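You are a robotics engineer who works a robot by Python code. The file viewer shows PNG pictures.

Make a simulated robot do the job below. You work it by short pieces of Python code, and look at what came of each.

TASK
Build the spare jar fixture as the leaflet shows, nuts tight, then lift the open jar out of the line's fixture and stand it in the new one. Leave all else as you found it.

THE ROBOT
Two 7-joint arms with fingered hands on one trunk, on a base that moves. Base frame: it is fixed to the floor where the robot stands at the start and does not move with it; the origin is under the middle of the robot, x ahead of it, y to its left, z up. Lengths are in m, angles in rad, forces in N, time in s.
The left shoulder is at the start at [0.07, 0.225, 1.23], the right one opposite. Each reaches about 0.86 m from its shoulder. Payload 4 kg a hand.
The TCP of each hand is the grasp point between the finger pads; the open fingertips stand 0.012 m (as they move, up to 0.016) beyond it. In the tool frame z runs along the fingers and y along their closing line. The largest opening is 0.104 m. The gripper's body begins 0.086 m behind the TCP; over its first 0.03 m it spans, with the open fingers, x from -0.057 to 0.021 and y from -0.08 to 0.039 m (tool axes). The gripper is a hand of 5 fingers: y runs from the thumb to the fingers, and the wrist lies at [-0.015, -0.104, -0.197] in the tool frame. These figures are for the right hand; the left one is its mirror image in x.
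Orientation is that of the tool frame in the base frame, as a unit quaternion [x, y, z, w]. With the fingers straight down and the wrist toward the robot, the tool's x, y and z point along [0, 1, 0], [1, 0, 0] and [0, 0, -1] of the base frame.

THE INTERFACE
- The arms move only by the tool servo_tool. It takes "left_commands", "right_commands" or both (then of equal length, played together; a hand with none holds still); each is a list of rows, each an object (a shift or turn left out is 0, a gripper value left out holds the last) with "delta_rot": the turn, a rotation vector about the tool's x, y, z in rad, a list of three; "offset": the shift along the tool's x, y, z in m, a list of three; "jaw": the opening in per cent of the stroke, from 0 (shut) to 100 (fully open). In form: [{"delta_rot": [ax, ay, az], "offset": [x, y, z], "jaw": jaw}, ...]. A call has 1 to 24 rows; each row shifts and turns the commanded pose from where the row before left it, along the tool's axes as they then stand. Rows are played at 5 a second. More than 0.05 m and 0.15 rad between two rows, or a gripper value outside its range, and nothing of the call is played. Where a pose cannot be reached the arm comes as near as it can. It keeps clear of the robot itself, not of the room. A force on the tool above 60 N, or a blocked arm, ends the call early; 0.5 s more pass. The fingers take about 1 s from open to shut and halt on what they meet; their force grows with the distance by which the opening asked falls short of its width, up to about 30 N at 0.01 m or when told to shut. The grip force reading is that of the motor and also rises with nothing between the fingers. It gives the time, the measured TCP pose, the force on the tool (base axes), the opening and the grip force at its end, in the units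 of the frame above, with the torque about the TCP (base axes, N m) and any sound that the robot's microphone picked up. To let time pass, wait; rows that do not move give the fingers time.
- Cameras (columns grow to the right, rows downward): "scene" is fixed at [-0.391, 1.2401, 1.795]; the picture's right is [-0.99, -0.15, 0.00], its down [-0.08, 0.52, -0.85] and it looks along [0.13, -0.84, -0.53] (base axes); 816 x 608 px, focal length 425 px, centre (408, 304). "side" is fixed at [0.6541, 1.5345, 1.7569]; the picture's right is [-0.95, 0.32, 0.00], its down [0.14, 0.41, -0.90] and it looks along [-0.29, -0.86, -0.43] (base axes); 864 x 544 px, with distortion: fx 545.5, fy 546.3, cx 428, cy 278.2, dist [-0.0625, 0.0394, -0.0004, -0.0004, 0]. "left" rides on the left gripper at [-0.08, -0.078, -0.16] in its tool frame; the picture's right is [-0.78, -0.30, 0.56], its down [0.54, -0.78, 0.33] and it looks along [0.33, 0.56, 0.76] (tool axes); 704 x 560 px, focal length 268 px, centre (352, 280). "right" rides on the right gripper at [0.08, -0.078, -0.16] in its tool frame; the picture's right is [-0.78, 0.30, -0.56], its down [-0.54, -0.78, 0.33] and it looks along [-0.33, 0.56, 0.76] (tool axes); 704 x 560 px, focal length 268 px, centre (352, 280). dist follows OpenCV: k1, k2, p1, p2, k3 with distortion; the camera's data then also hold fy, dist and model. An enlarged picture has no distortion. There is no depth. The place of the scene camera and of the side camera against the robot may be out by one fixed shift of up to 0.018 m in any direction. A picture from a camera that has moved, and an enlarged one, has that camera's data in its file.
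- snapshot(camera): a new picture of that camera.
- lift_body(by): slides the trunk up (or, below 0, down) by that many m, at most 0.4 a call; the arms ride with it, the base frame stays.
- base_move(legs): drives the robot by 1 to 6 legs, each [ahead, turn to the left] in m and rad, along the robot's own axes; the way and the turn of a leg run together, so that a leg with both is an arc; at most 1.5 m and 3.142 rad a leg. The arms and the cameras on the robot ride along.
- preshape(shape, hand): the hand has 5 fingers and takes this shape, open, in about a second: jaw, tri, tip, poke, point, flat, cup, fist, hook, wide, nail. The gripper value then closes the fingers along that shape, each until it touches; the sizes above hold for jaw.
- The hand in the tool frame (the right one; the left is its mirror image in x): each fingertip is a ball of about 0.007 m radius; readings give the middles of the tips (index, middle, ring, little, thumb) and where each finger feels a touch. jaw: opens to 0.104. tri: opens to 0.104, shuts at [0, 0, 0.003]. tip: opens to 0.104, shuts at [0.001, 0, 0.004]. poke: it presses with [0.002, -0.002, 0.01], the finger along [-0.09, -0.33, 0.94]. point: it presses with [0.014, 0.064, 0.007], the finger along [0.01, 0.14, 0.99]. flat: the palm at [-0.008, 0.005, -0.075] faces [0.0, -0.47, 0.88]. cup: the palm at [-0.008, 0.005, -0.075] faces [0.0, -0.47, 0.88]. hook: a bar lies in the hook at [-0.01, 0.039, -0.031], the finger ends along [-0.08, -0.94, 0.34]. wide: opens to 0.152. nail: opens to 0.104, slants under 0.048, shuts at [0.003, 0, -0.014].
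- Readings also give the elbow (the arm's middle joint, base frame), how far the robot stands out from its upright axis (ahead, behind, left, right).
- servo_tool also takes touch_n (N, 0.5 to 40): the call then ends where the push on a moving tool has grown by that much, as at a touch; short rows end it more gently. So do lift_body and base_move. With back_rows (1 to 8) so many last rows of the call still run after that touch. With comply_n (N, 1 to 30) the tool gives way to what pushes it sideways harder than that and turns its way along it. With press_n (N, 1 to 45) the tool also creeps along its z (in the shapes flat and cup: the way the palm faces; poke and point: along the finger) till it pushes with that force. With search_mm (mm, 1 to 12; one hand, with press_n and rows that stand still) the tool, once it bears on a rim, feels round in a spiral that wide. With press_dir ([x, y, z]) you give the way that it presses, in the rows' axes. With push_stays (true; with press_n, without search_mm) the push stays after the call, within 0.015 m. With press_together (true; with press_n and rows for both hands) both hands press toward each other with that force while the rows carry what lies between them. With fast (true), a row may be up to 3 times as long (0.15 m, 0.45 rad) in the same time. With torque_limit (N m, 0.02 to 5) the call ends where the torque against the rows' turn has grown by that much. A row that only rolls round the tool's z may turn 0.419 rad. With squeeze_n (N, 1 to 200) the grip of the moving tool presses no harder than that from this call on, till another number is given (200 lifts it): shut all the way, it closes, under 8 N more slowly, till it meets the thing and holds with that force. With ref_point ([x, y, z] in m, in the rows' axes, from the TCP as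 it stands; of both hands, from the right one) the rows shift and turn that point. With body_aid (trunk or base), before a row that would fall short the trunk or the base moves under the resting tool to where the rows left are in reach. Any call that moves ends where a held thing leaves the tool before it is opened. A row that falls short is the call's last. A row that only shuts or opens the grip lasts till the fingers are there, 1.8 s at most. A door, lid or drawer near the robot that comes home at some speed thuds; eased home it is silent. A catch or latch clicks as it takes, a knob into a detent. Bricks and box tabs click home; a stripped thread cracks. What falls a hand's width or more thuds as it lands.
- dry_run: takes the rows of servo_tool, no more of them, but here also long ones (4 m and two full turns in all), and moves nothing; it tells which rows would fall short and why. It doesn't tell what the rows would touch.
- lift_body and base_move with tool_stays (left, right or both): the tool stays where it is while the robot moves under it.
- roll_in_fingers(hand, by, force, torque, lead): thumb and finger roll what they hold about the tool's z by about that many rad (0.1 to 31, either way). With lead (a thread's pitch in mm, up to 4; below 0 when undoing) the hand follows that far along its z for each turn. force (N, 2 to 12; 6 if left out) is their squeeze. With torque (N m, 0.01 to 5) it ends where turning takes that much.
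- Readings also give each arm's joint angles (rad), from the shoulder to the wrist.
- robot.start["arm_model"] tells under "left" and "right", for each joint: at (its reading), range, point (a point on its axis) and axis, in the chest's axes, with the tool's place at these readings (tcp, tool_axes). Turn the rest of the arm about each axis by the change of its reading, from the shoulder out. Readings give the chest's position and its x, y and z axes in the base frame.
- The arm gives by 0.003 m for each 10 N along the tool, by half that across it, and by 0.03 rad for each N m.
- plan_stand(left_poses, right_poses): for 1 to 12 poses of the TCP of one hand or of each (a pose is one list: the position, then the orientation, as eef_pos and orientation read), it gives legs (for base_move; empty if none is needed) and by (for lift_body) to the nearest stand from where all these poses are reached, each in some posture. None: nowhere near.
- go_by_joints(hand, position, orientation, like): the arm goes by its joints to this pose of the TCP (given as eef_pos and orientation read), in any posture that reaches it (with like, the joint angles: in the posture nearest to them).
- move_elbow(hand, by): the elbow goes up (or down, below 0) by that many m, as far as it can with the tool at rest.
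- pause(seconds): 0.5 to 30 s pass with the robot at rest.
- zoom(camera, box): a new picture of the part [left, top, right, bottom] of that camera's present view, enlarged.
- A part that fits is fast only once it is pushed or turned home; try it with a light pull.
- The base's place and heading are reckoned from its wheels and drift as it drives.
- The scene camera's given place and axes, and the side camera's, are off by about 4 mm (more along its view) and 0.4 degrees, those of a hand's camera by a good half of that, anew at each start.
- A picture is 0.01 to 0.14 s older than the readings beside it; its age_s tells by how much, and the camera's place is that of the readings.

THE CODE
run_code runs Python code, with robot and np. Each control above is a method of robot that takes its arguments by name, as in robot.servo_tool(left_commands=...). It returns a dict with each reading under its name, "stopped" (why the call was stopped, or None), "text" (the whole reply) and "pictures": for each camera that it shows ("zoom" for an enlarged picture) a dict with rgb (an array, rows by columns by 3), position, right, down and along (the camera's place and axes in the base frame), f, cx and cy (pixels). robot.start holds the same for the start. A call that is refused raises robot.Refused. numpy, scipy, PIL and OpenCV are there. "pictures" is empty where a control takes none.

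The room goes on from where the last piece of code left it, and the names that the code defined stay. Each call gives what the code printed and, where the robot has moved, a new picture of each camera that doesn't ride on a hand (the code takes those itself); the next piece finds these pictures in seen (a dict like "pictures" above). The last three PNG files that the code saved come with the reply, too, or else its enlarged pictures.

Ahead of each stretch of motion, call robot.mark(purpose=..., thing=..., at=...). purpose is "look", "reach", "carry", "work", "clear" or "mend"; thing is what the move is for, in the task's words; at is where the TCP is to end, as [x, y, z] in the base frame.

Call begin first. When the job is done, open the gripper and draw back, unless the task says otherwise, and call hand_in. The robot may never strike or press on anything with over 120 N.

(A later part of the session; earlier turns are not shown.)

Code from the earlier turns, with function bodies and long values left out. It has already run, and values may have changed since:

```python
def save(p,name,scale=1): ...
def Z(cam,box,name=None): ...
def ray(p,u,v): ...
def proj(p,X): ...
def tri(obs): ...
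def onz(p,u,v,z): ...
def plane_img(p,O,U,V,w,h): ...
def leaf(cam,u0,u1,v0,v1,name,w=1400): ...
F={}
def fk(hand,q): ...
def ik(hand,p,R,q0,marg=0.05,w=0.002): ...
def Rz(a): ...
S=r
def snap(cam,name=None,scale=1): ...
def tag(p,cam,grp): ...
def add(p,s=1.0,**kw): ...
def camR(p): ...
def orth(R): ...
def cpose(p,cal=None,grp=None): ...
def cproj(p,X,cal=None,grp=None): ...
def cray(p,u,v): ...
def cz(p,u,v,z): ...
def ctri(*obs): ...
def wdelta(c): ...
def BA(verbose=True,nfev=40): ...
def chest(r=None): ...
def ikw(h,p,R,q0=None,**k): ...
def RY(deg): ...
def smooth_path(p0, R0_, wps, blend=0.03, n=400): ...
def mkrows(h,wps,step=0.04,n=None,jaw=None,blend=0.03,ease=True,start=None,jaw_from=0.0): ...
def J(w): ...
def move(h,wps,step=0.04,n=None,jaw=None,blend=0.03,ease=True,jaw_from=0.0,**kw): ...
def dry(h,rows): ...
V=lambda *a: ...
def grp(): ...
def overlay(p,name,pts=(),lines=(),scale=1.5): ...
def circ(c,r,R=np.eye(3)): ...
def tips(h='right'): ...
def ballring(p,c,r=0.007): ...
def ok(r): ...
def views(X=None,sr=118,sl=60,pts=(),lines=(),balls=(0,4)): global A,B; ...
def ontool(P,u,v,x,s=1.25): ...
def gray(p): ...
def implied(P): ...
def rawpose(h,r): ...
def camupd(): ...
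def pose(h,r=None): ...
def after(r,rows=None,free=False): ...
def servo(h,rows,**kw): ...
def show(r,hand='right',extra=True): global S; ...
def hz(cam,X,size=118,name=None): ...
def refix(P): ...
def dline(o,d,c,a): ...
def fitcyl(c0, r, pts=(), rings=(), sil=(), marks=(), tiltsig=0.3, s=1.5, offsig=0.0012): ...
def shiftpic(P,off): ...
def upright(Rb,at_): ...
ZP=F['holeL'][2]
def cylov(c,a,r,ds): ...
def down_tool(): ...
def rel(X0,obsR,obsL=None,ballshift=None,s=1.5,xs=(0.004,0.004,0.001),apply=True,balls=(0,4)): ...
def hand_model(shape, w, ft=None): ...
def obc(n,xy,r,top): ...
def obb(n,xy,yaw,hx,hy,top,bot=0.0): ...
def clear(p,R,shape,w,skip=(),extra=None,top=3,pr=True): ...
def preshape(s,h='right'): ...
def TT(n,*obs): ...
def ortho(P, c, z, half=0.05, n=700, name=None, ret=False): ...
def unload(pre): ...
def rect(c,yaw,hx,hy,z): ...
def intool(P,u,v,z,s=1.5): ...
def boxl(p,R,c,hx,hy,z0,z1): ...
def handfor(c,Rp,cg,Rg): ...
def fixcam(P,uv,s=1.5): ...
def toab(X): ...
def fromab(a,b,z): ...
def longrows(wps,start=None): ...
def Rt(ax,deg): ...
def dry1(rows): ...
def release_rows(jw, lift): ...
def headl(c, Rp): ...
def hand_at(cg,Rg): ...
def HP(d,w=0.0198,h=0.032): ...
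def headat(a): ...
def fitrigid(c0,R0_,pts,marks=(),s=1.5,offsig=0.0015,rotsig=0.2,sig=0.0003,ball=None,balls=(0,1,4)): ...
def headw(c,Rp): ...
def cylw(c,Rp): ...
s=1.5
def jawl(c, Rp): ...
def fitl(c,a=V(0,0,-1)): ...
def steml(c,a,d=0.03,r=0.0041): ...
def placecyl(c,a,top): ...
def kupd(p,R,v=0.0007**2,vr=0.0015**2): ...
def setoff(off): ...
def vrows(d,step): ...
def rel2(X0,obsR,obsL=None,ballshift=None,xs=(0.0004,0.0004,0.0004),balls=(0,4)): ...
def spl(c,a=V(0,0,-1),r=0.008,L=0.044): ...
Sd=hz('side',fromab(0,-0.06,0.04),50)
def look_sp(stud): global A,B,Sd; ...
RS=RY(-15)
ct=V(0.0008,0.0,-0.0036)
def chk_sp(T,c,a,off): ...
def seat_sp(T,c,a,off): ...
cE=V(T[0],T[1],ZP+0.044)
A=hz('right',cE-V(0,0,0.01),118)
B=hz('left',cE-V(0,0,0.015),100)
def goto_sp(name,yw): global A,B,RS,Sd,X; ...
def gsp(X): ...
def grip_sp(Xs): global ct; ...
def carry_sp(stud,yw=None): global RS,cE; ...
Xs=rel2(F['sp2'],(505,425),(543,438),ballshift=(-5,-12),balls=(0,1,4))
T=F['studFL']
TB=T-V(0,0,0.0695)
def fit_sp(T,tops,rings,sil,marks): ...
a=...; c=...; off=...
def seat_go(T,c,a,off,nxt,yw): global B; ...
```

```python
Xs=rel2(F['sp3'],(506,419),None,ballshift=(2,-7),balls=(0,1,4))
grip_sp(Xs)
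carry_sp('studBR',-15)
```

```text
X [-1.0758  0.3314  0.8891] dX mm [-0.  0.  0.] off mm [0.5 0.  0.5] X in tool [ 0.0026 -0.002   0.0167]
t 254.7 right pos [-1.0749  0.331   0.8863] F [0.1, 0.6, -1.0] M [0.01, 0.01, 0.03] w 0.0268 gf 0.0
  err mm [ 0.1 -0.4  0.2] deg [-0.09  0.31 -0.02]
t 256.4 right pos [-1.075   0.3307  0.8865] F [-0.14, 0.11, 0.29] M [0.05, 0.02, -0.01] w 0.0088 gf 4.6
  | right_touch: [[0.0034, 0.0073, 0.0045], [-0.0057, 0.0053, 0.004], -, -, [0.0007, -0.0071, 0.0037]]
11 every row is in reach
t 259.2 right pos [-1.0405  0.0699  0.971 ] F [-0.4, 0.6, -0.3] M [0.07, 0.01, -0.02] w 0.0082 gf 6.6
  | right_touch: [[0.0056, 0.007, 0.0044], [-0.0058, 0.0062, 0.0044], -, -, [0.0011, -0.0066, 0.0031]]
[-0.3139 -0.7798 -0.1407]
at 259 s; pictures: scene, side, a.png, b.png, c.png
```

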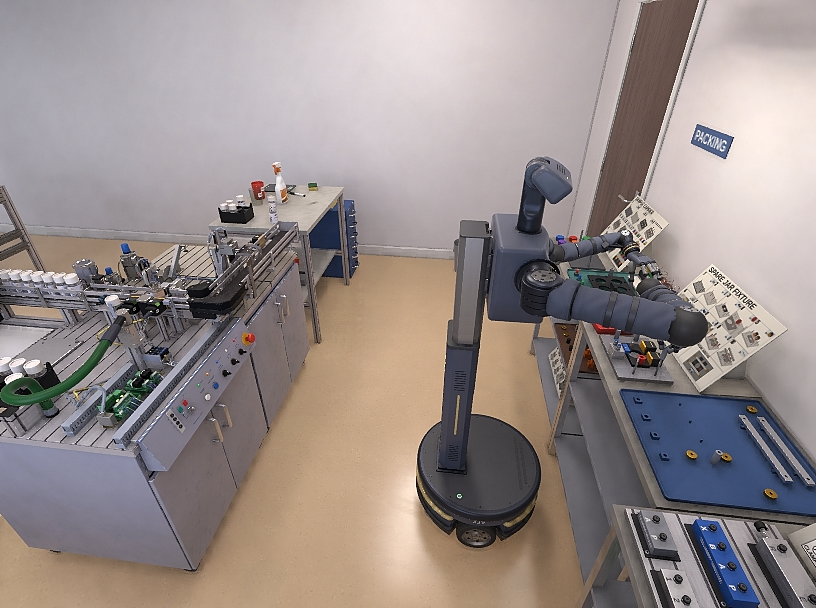

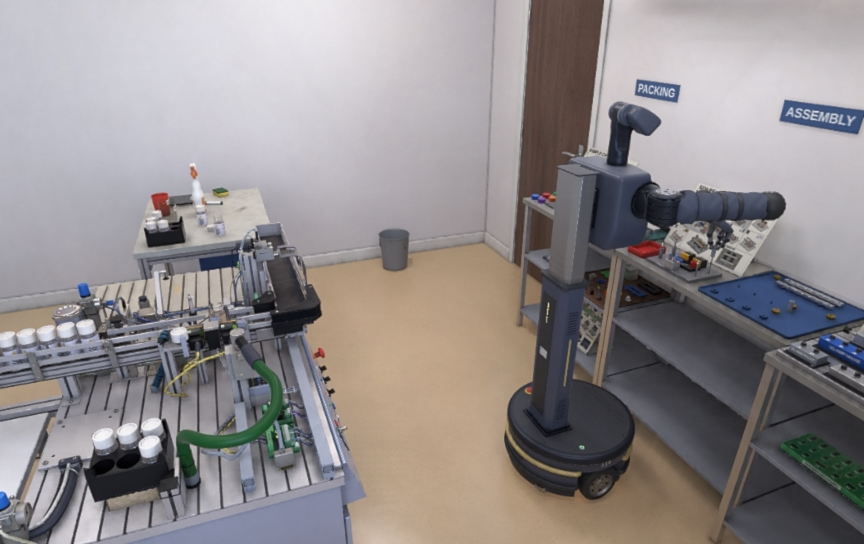

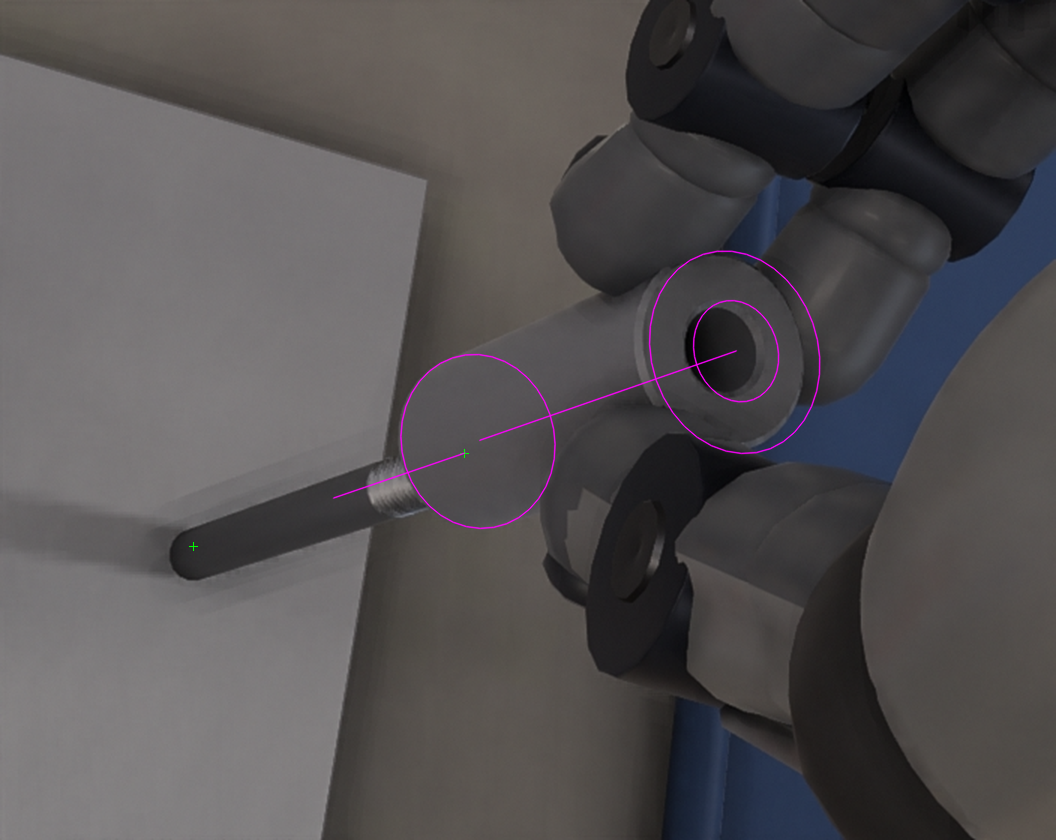

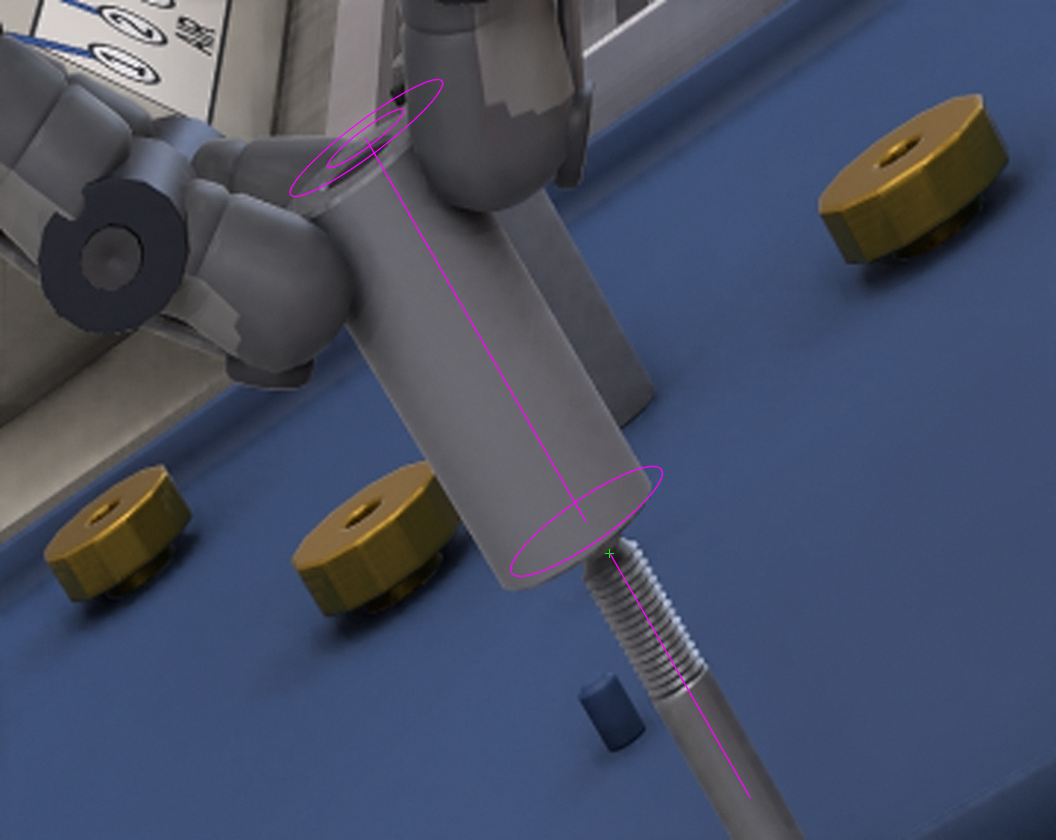

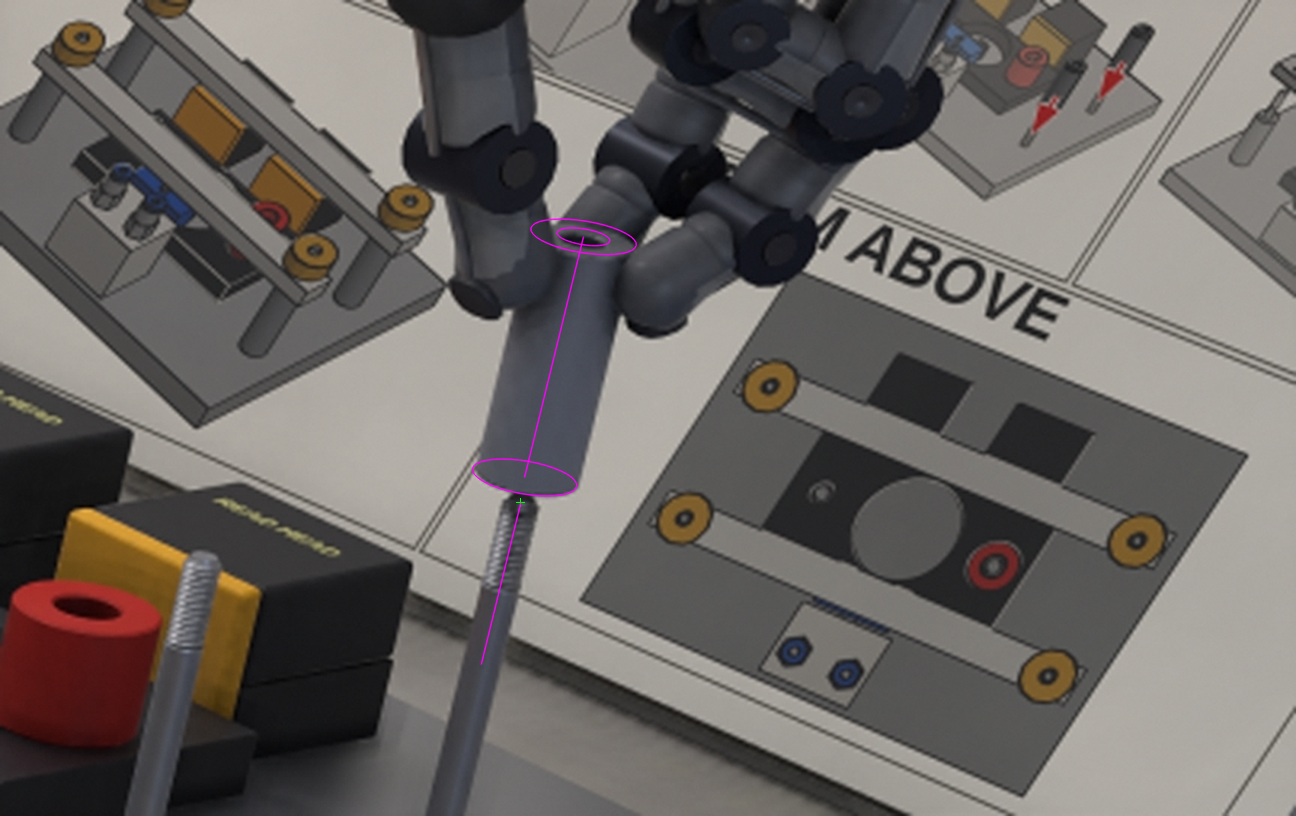

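```python
T=F['studBR'];TB=T-V(0,0,0.0695)
c,a,off=fit_sp(T,[(A,725,350),(B,358,163),(Sd,580,239)],[(A,400,440),(A,435,513),(B,580,560),(B,520,590),(B,635,515),(Sd,528,494)],
 [(A,480,349),(A,600,295),(B,346,325),(B,497,580),(B,497,215),(B,648,480),(Sd,508,330),(Sd,478,460),(Sd,612,350),(Sd,581,475)],[(A,191,554,TB),(A,394,487,T-V(0,0,0.016)),(A,427,181,F['pl_BR'])])
```

```text
top [-1.0416  0.0684  0.9734] axis [ 0.0012  0.02   -0.9998] tilt deg 1.15 off [-0.0014  0.0001 -0.0012] dd 0.0 res mm [ 0.15 -0.05 -0.08 -0.14  0.02  0.17 -0.13 -0.01  0.3  -0.32  0.22  0.14  0.03  0.28  0.11 -0.2   0.09  0.12  0.05 -0.08  0.03 -0.14  0.03  0.08
 -0.37 -0.28  0.15  0.17 -0.16 -0.21 -0.11 -0.    0.08 -0.28]
[-1.5725 -0.9751  3.1423]
at 259 s; pictures: a.png, b.png
```

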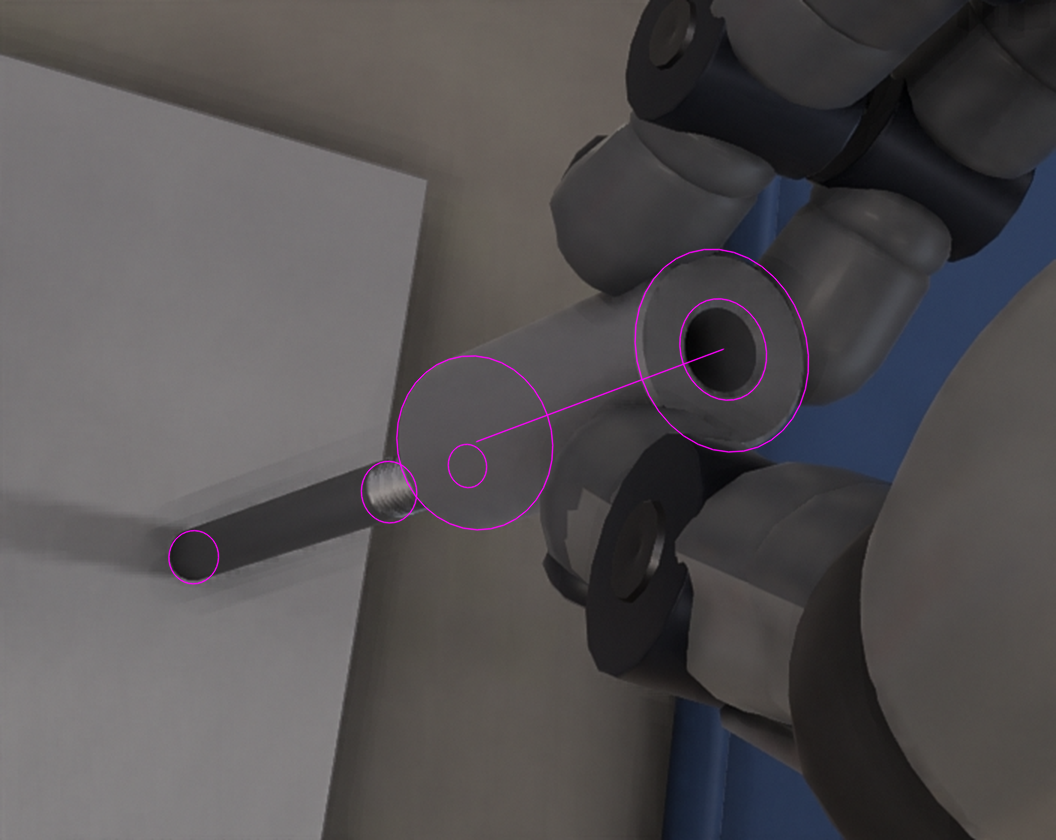

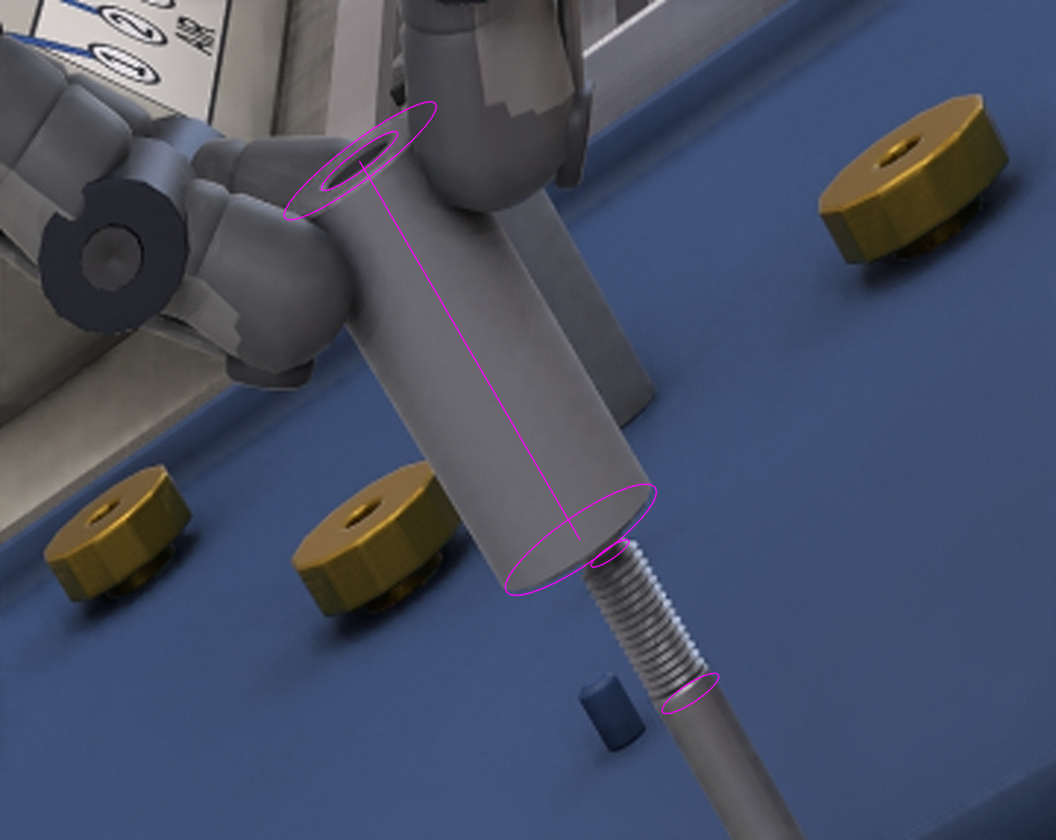

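```python
seat_go(T,c,a,off,'sp4',-45)
```

```text
t 263.8 right pos [-1.041   0.0716  0.8977] F [0.6, -2.8, 2.8] M [0.02, 0.03, -0.02] w 0.0076 gf 6.8
  | right_touch: [[0.005, 0.007, 0.0033], [-0.0049, 0.0062, 0.003], -, -, [-0.0006, -0.006, 0.0027]]
  | stopped in row 19 (right hand): the force on the tool changed by as much as was asked; the commanded pose now lies on the row's line, as far along as the tool got
short of seat mm 0.5
t 265.5 right pos [-1.0414  0.0717  0.8972] F [0.17, -0.56, 0.52] M [0.02, -0.02, 0.0] w 0.0271 gf 0.1
14 every row is in reach
t 268.7 right pos [-1.0747  0.4021  0.9047] F [0.7, 1.2, 0.0] M [0.05, -0.02, 0.03] w 0.0272 gf 0.0
[ 0.1454 -0.8792 18.5532]
at 269 s; pictures: scene, side, a.png, b.png, c.png
```

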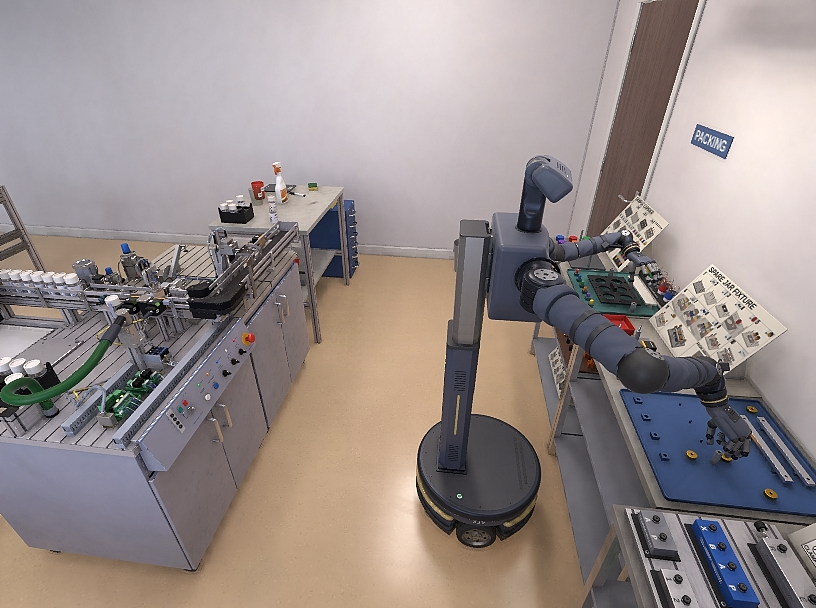

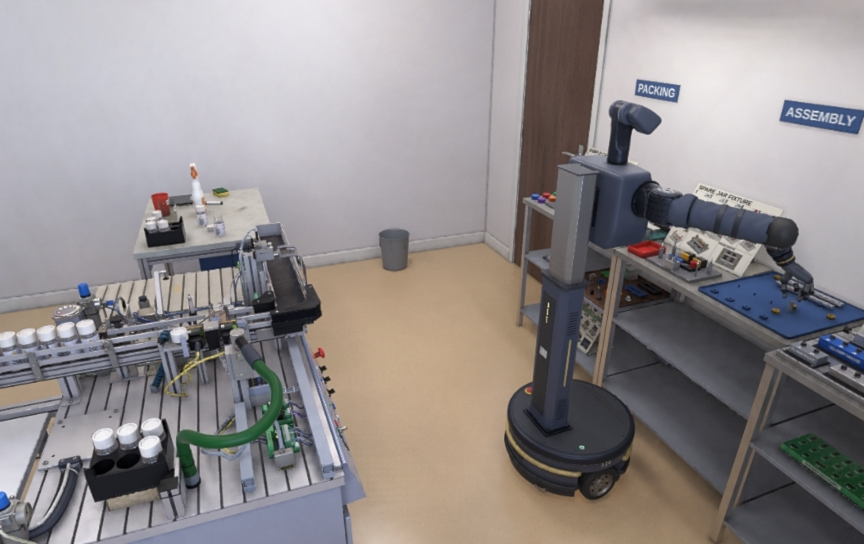

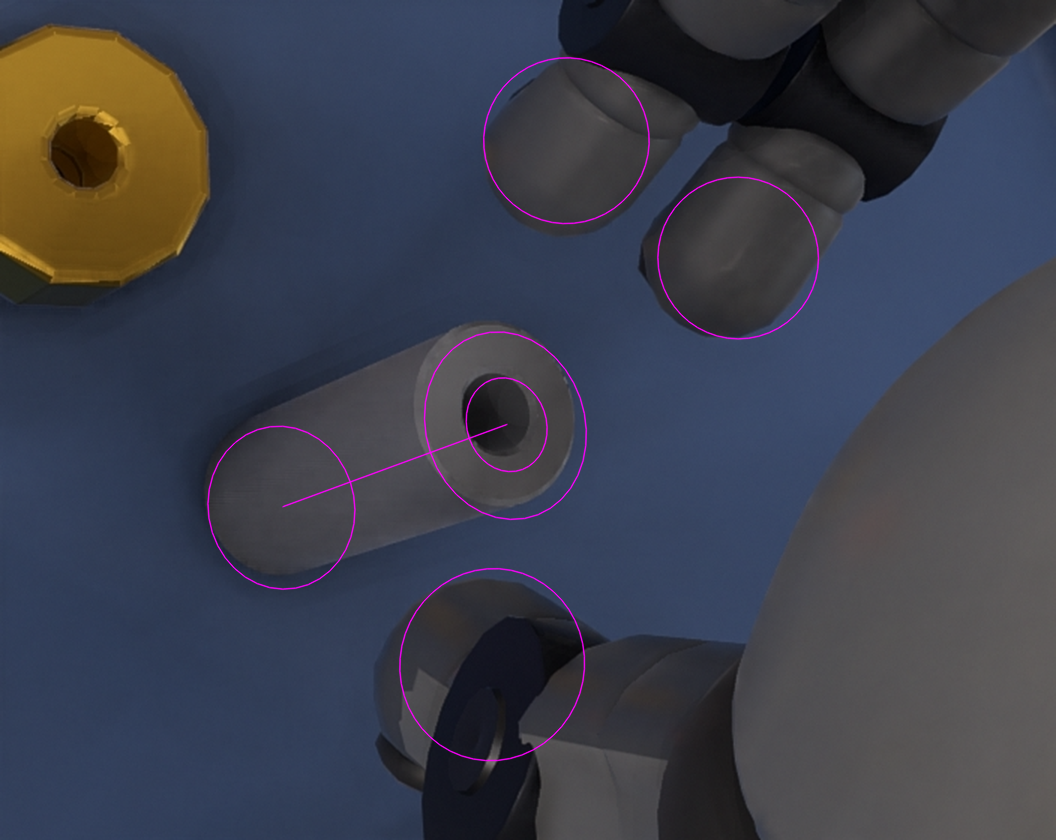

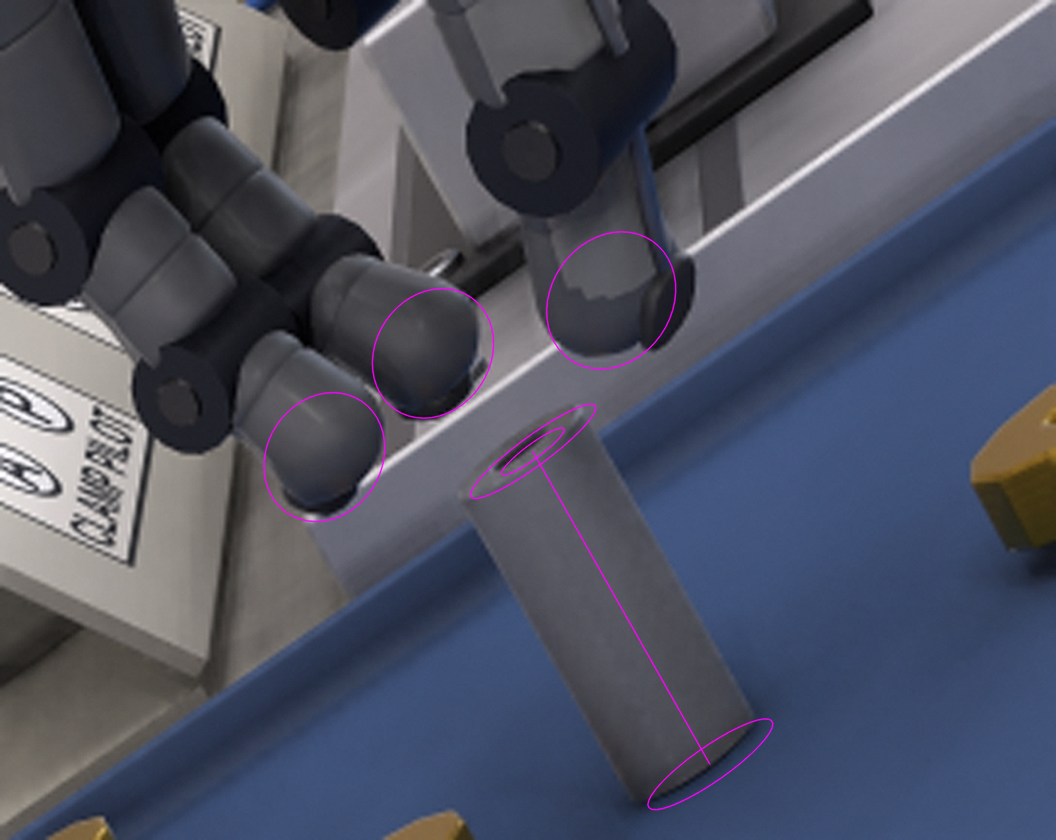

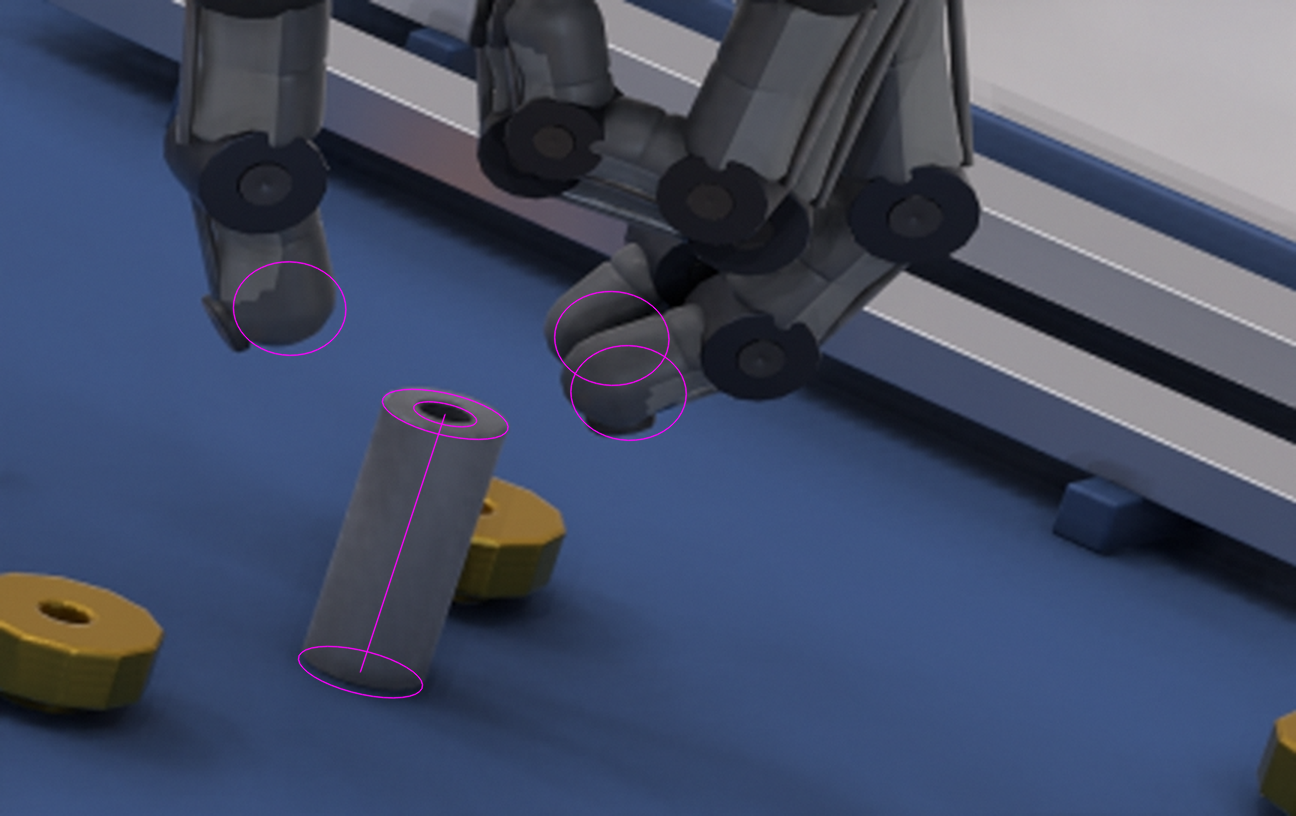

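```python
Xs=rel2(F['sp4'],(496,414),None,ballshift=(2,-6),balls=(0,1,4))
grip_sp(Xs)
carry_sp('studFR',-15)
```

```text
X [-1.0759  0.403   0.8891] dX mm [-0.3 -0.1 -0. ] off mm [0.8 0.4 0.4] X in tool [0.0009 0.0018 0.016 ]
t 270.0 right pos [-1.0747  0.4026  0.8858] F [-1.5, 0.1, -0.1] M [0.02, 0.01, 0.01] w 0.0272 gf 0.0
  err mm [ 0.4 -0.3 -0.3] deg [0.22 0.08 0.11]
t 271.7 right pos [-1.0743  0.4026  0.8855] F [0.02, 0.03, 0.23] M [0.04, 0.0, 0.01] w 0.006 gf 5.4
  | right_touch: [[0.0059, 0.0078, 0.0054], [-0.004, 0.0083, 0.004], -, -, [-0.0003, -0.0059, 0.0031]]
14 every row is in reach
t 275.0 right pos [-0.9709  0.0732  0.9728] F [0.1, 0.2, -0.2] M [-0.01, 0.03, 0.01] w 0.0074 gf 5.0
  | right_touch: [[0.0075, 0.0059, 0.0046], [-0.005, 0.0072, 0.0043], -, -, [-0.0005, -0.0067, 0.0031]]
[-0.4999  2.1722  1.5968]
at 275 s; pictures: scene, side, a.png, b.png, c.png
```

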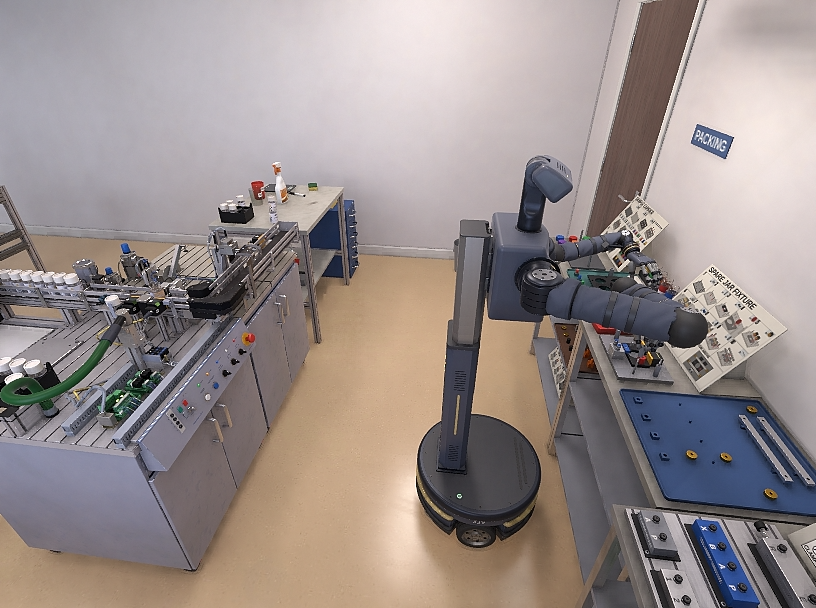

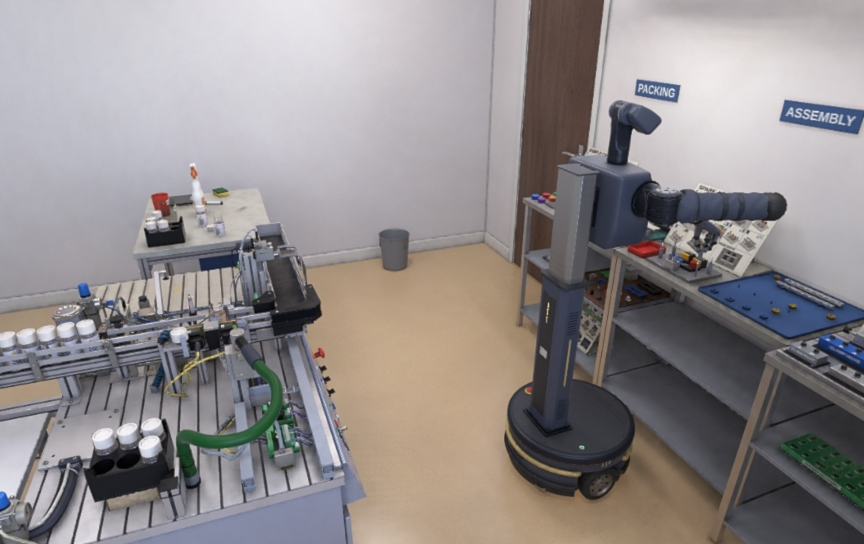

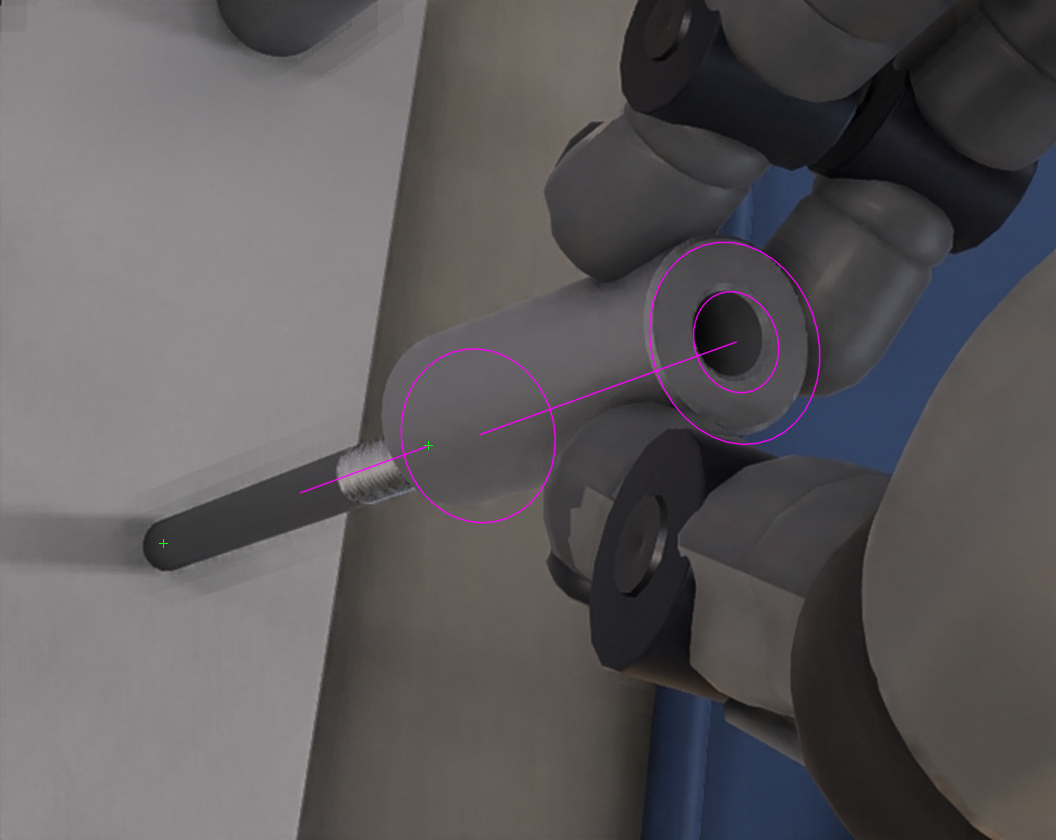

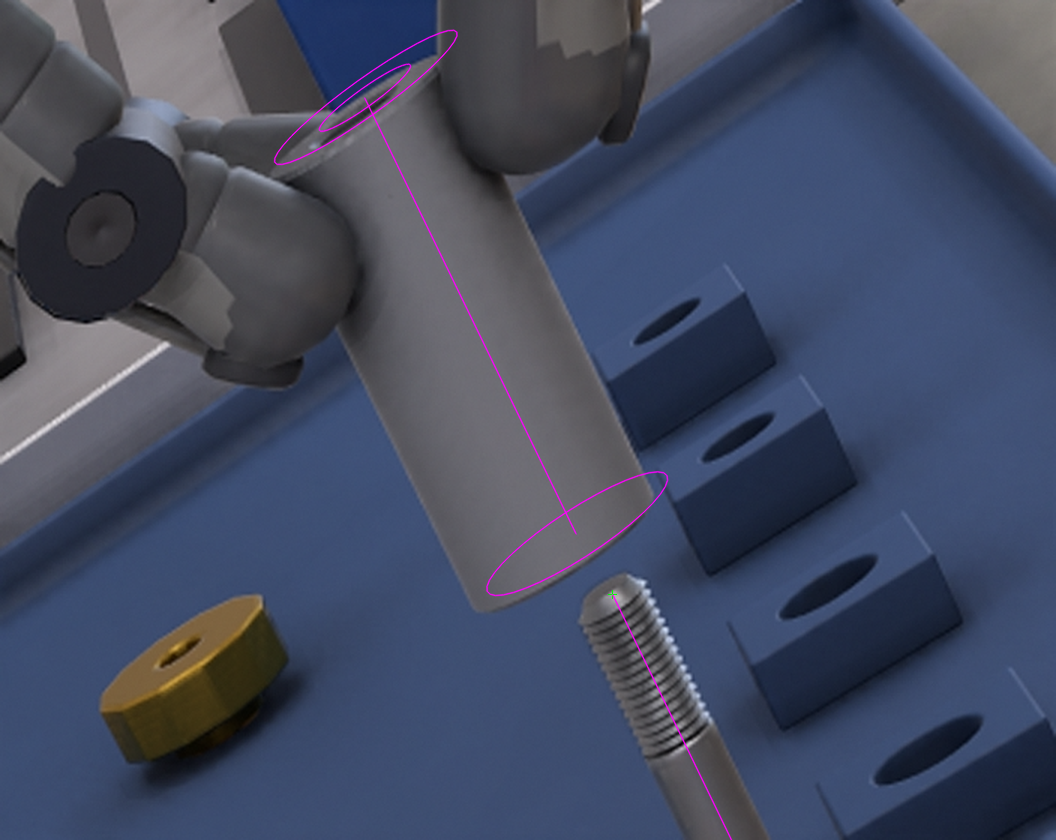

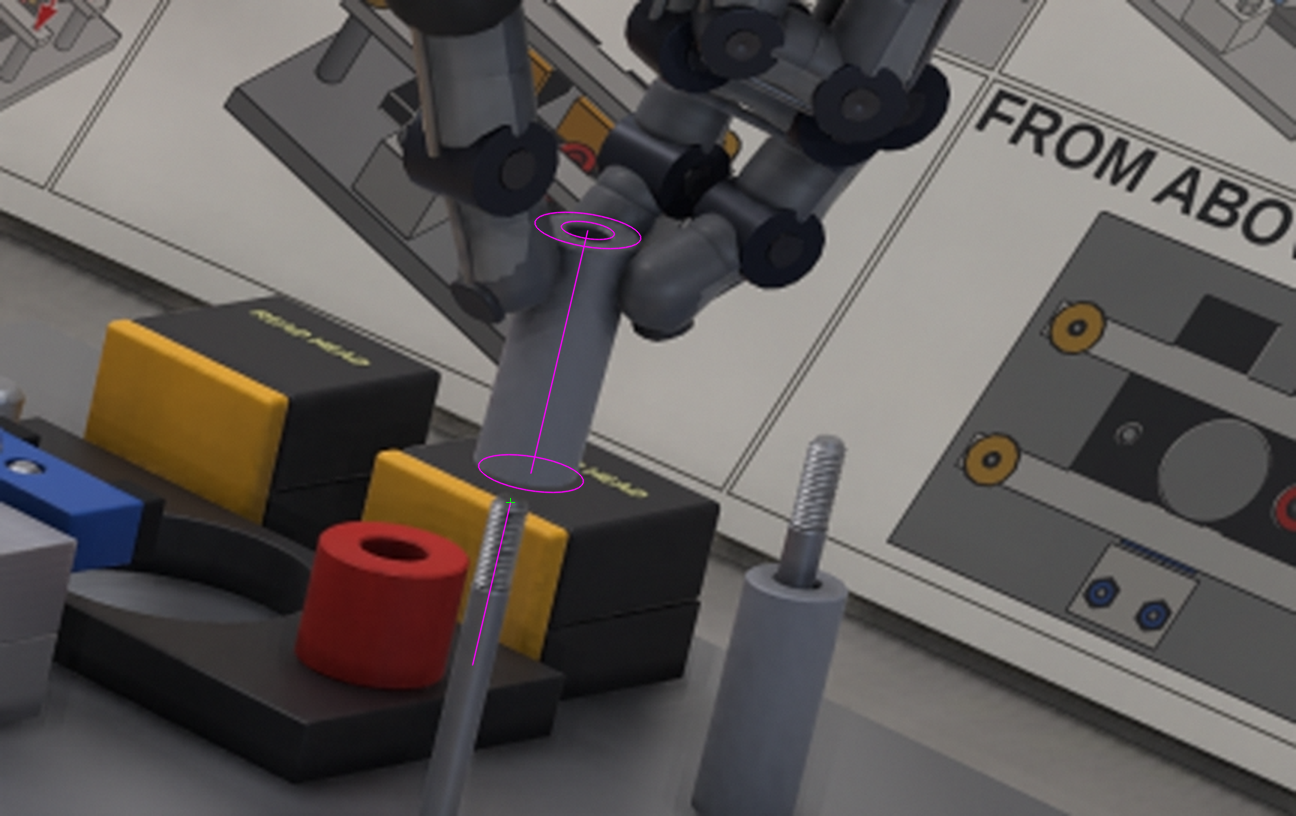

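```python
T=F['studFR'];TB=T-V(0,0,0.0695)
c,a,off=fit_sp(T,[(A,731,334),(B,357,116),(Sd,589,234)],[(A,382,410),(A,415,488),(B,570,574),(B,490,611),(B,635,523),(Sd,527,489)],
 [(A,460,328),(A,590,279),(A,490,503),(A,535,490),(B,338,330),(B,470,598),(B,507,180),(B,652,492),(Sd,505,330),(Sd,476,455),(Sd,614,340),(Sd,581,465)],[(A,165,545,TB),(A,363,475,T-V(0,0,0.016))])
Rc=hz('scene',V(-1.25,0.34,0.86),130);Rs_=hz('side',V(-1.25,0.34,0.86),130)
overlay(Rc,'c.png',pts=[F[k] for k in ['r1a','r1b','r2a','r2b','nut3']])
```

```text
top [-0.9718  0.0723  0.9755] axis [-0.0079 -0.0427 -0.9991] tilt deg 2.49 off [-0.0004 -0.0004 -0.0003] dd 0.0001 res mm [ 0.03  0.02 -0.    0.08  0.    0.01  0.1  -0.06 -0.09 -0.16  0.08  0.06  0.23  0.09 -0.02 -0.16 -0.03  0.02  0.1   0.21 -0.25 -0.12 -0.08  0.05
 -0.08  0.13 -0.03 -0.14 -0.14  0.39 -0.23 -0.13 -0.01]
[-1.8937 -0.2139  5.1883]
at 275 s; pictures: a.png, b.png, c.png
```

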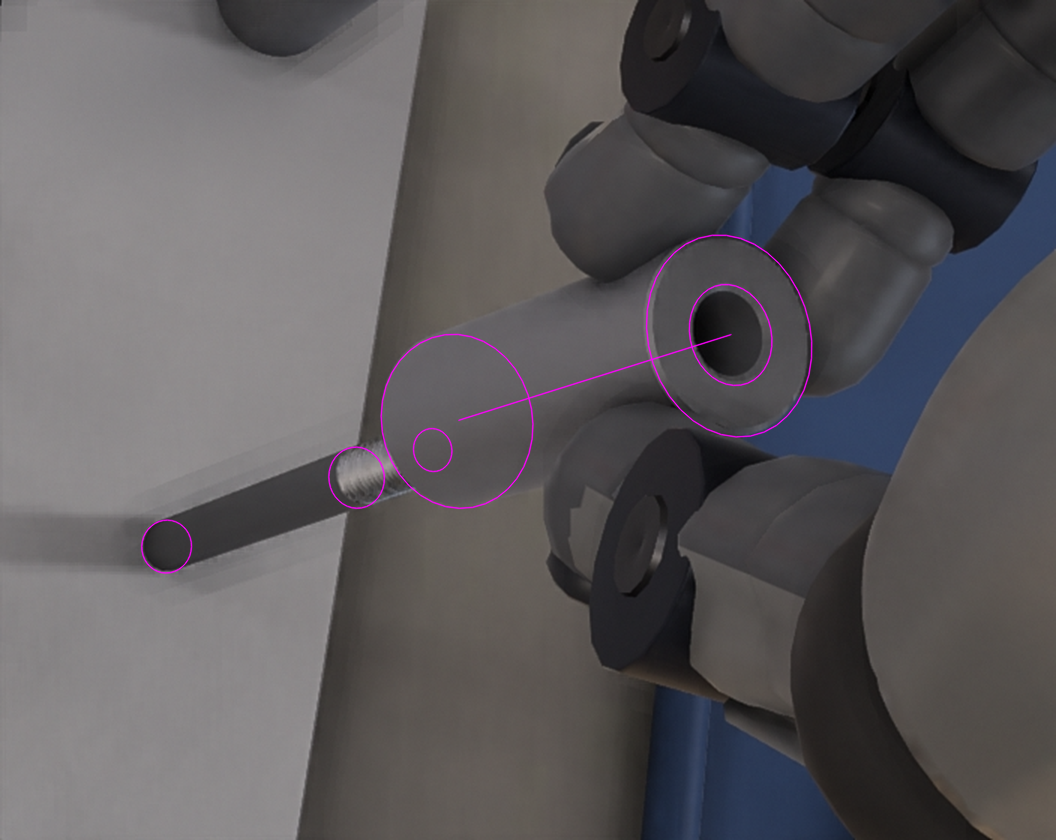

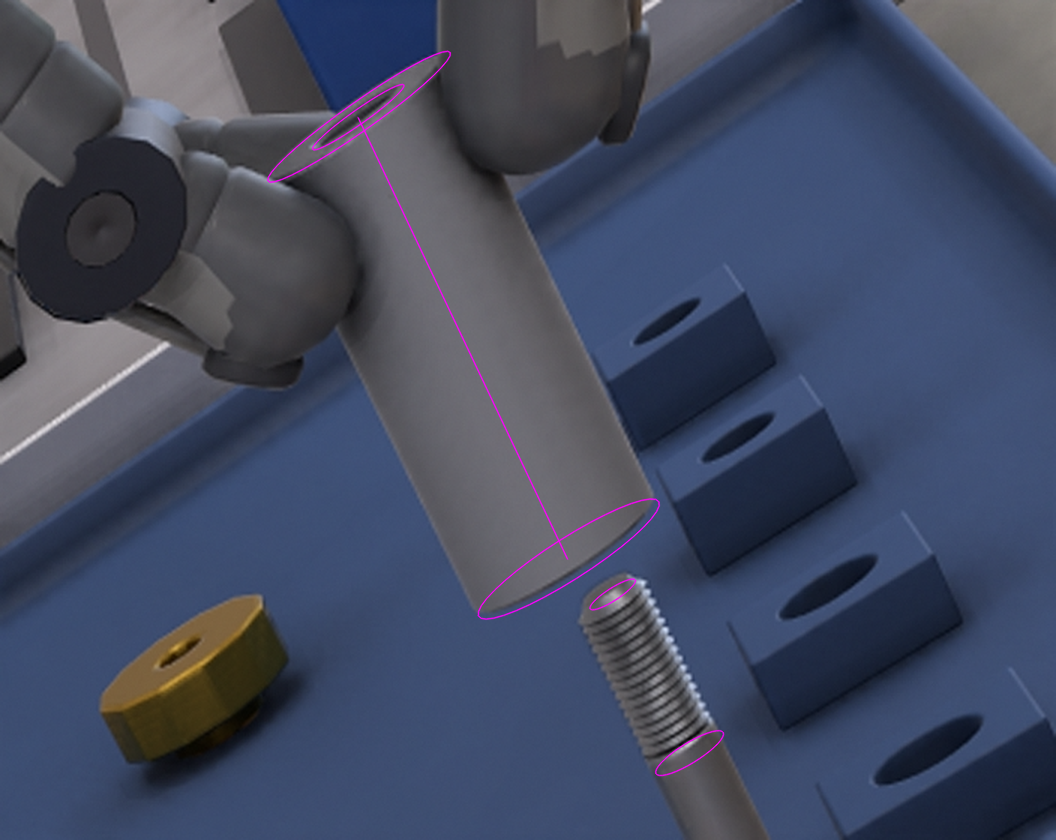

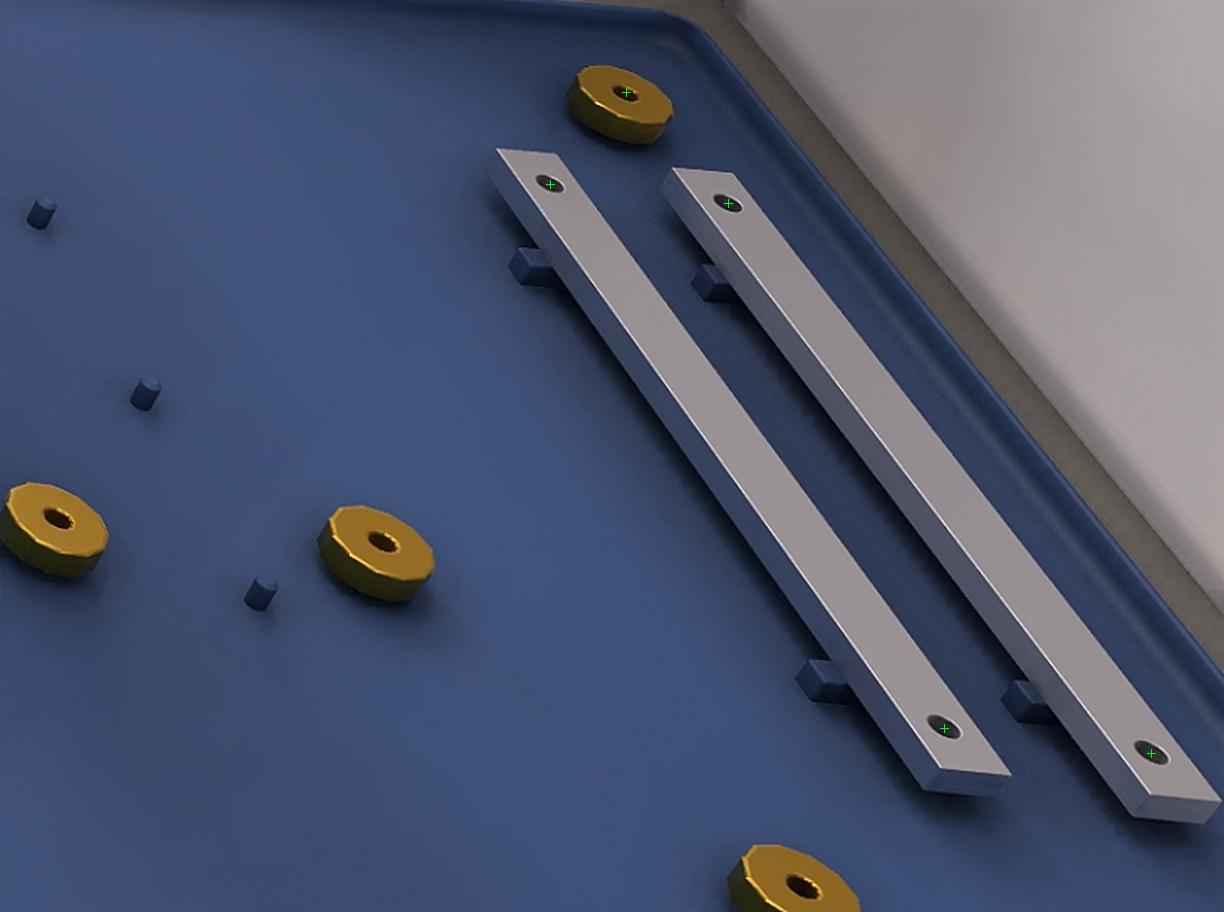

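```python
seat_go(T,c,a,off,None,0)
for uv in [(735,8),(1000,335),(1224,588)]: print('wall',cz(Rc,uv[0]/s,uv[1]/s,0.842))
for uv in [(720,60),(1000,420),(1200,660)]: print('rim',cz(Rc,uv[0]/s,uv[1]/s,0.854))
for nm,uvs in {'r1':[(498,149),(557,153),(1011,776),(941,768)],'r2':[(673,167),(733,172),(1221,801),(1150,795)]}.items():
    print(nm,[cz(Rc,u/s,v/s,0.8635).round(4).tolist() for u,v in uvs])
overlay(Rs_,'c.png',pts=[F[k] for k in ['r1a','r1b','r2a','r2b','nut3']])
```

```text
t 277.4 right pos [-0.9697  0.0709  0.9495] F [-0.3, 0.2, -0.1] M [0.03, 0.05, 0.01] w 0.0059 gf 6.3
  | right_touch: [[0.0053, 0.0053, 0.0037], [-0.0038, 0.0072, 0.004], -, -, [0.0002, -0.0073, 0.0027]]
  | stopped in row 10 (right hand): the force on the tool changed by as much as was asked; the commanded pose now lies on the row's line, as far along as the tool got
short of seat mm 51.6
wall [-1.3519  0.1263  0.842 ]
wall [-1.352   0.2664  0.842 ]
wall [-1.3575  0.3582  0.842 ]
rim [-1.321   0.1664  0.854 ]
rim [-1.3194  0.3132  0.854 ]
rim [-1.3222  0.3961  0.854 ]
r1 [[-1.2197, 0.2278, 0.8635], [-1.2373, 0.2272, 0.8635], [-1.2377, 0.4507, 0.8635], [-1.2206, 0.4505, 0.8635]]
r2 [[-1.2703, 0.2287, 0.8635], [-1.2878, 0.2285, 0.8635], [-1.2885, 0.4517, 0.8635], [-1.2709, 0.4521, 0.8635]]
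at 277 s; pictures: scene, side, a.png, b.png, c.png
```

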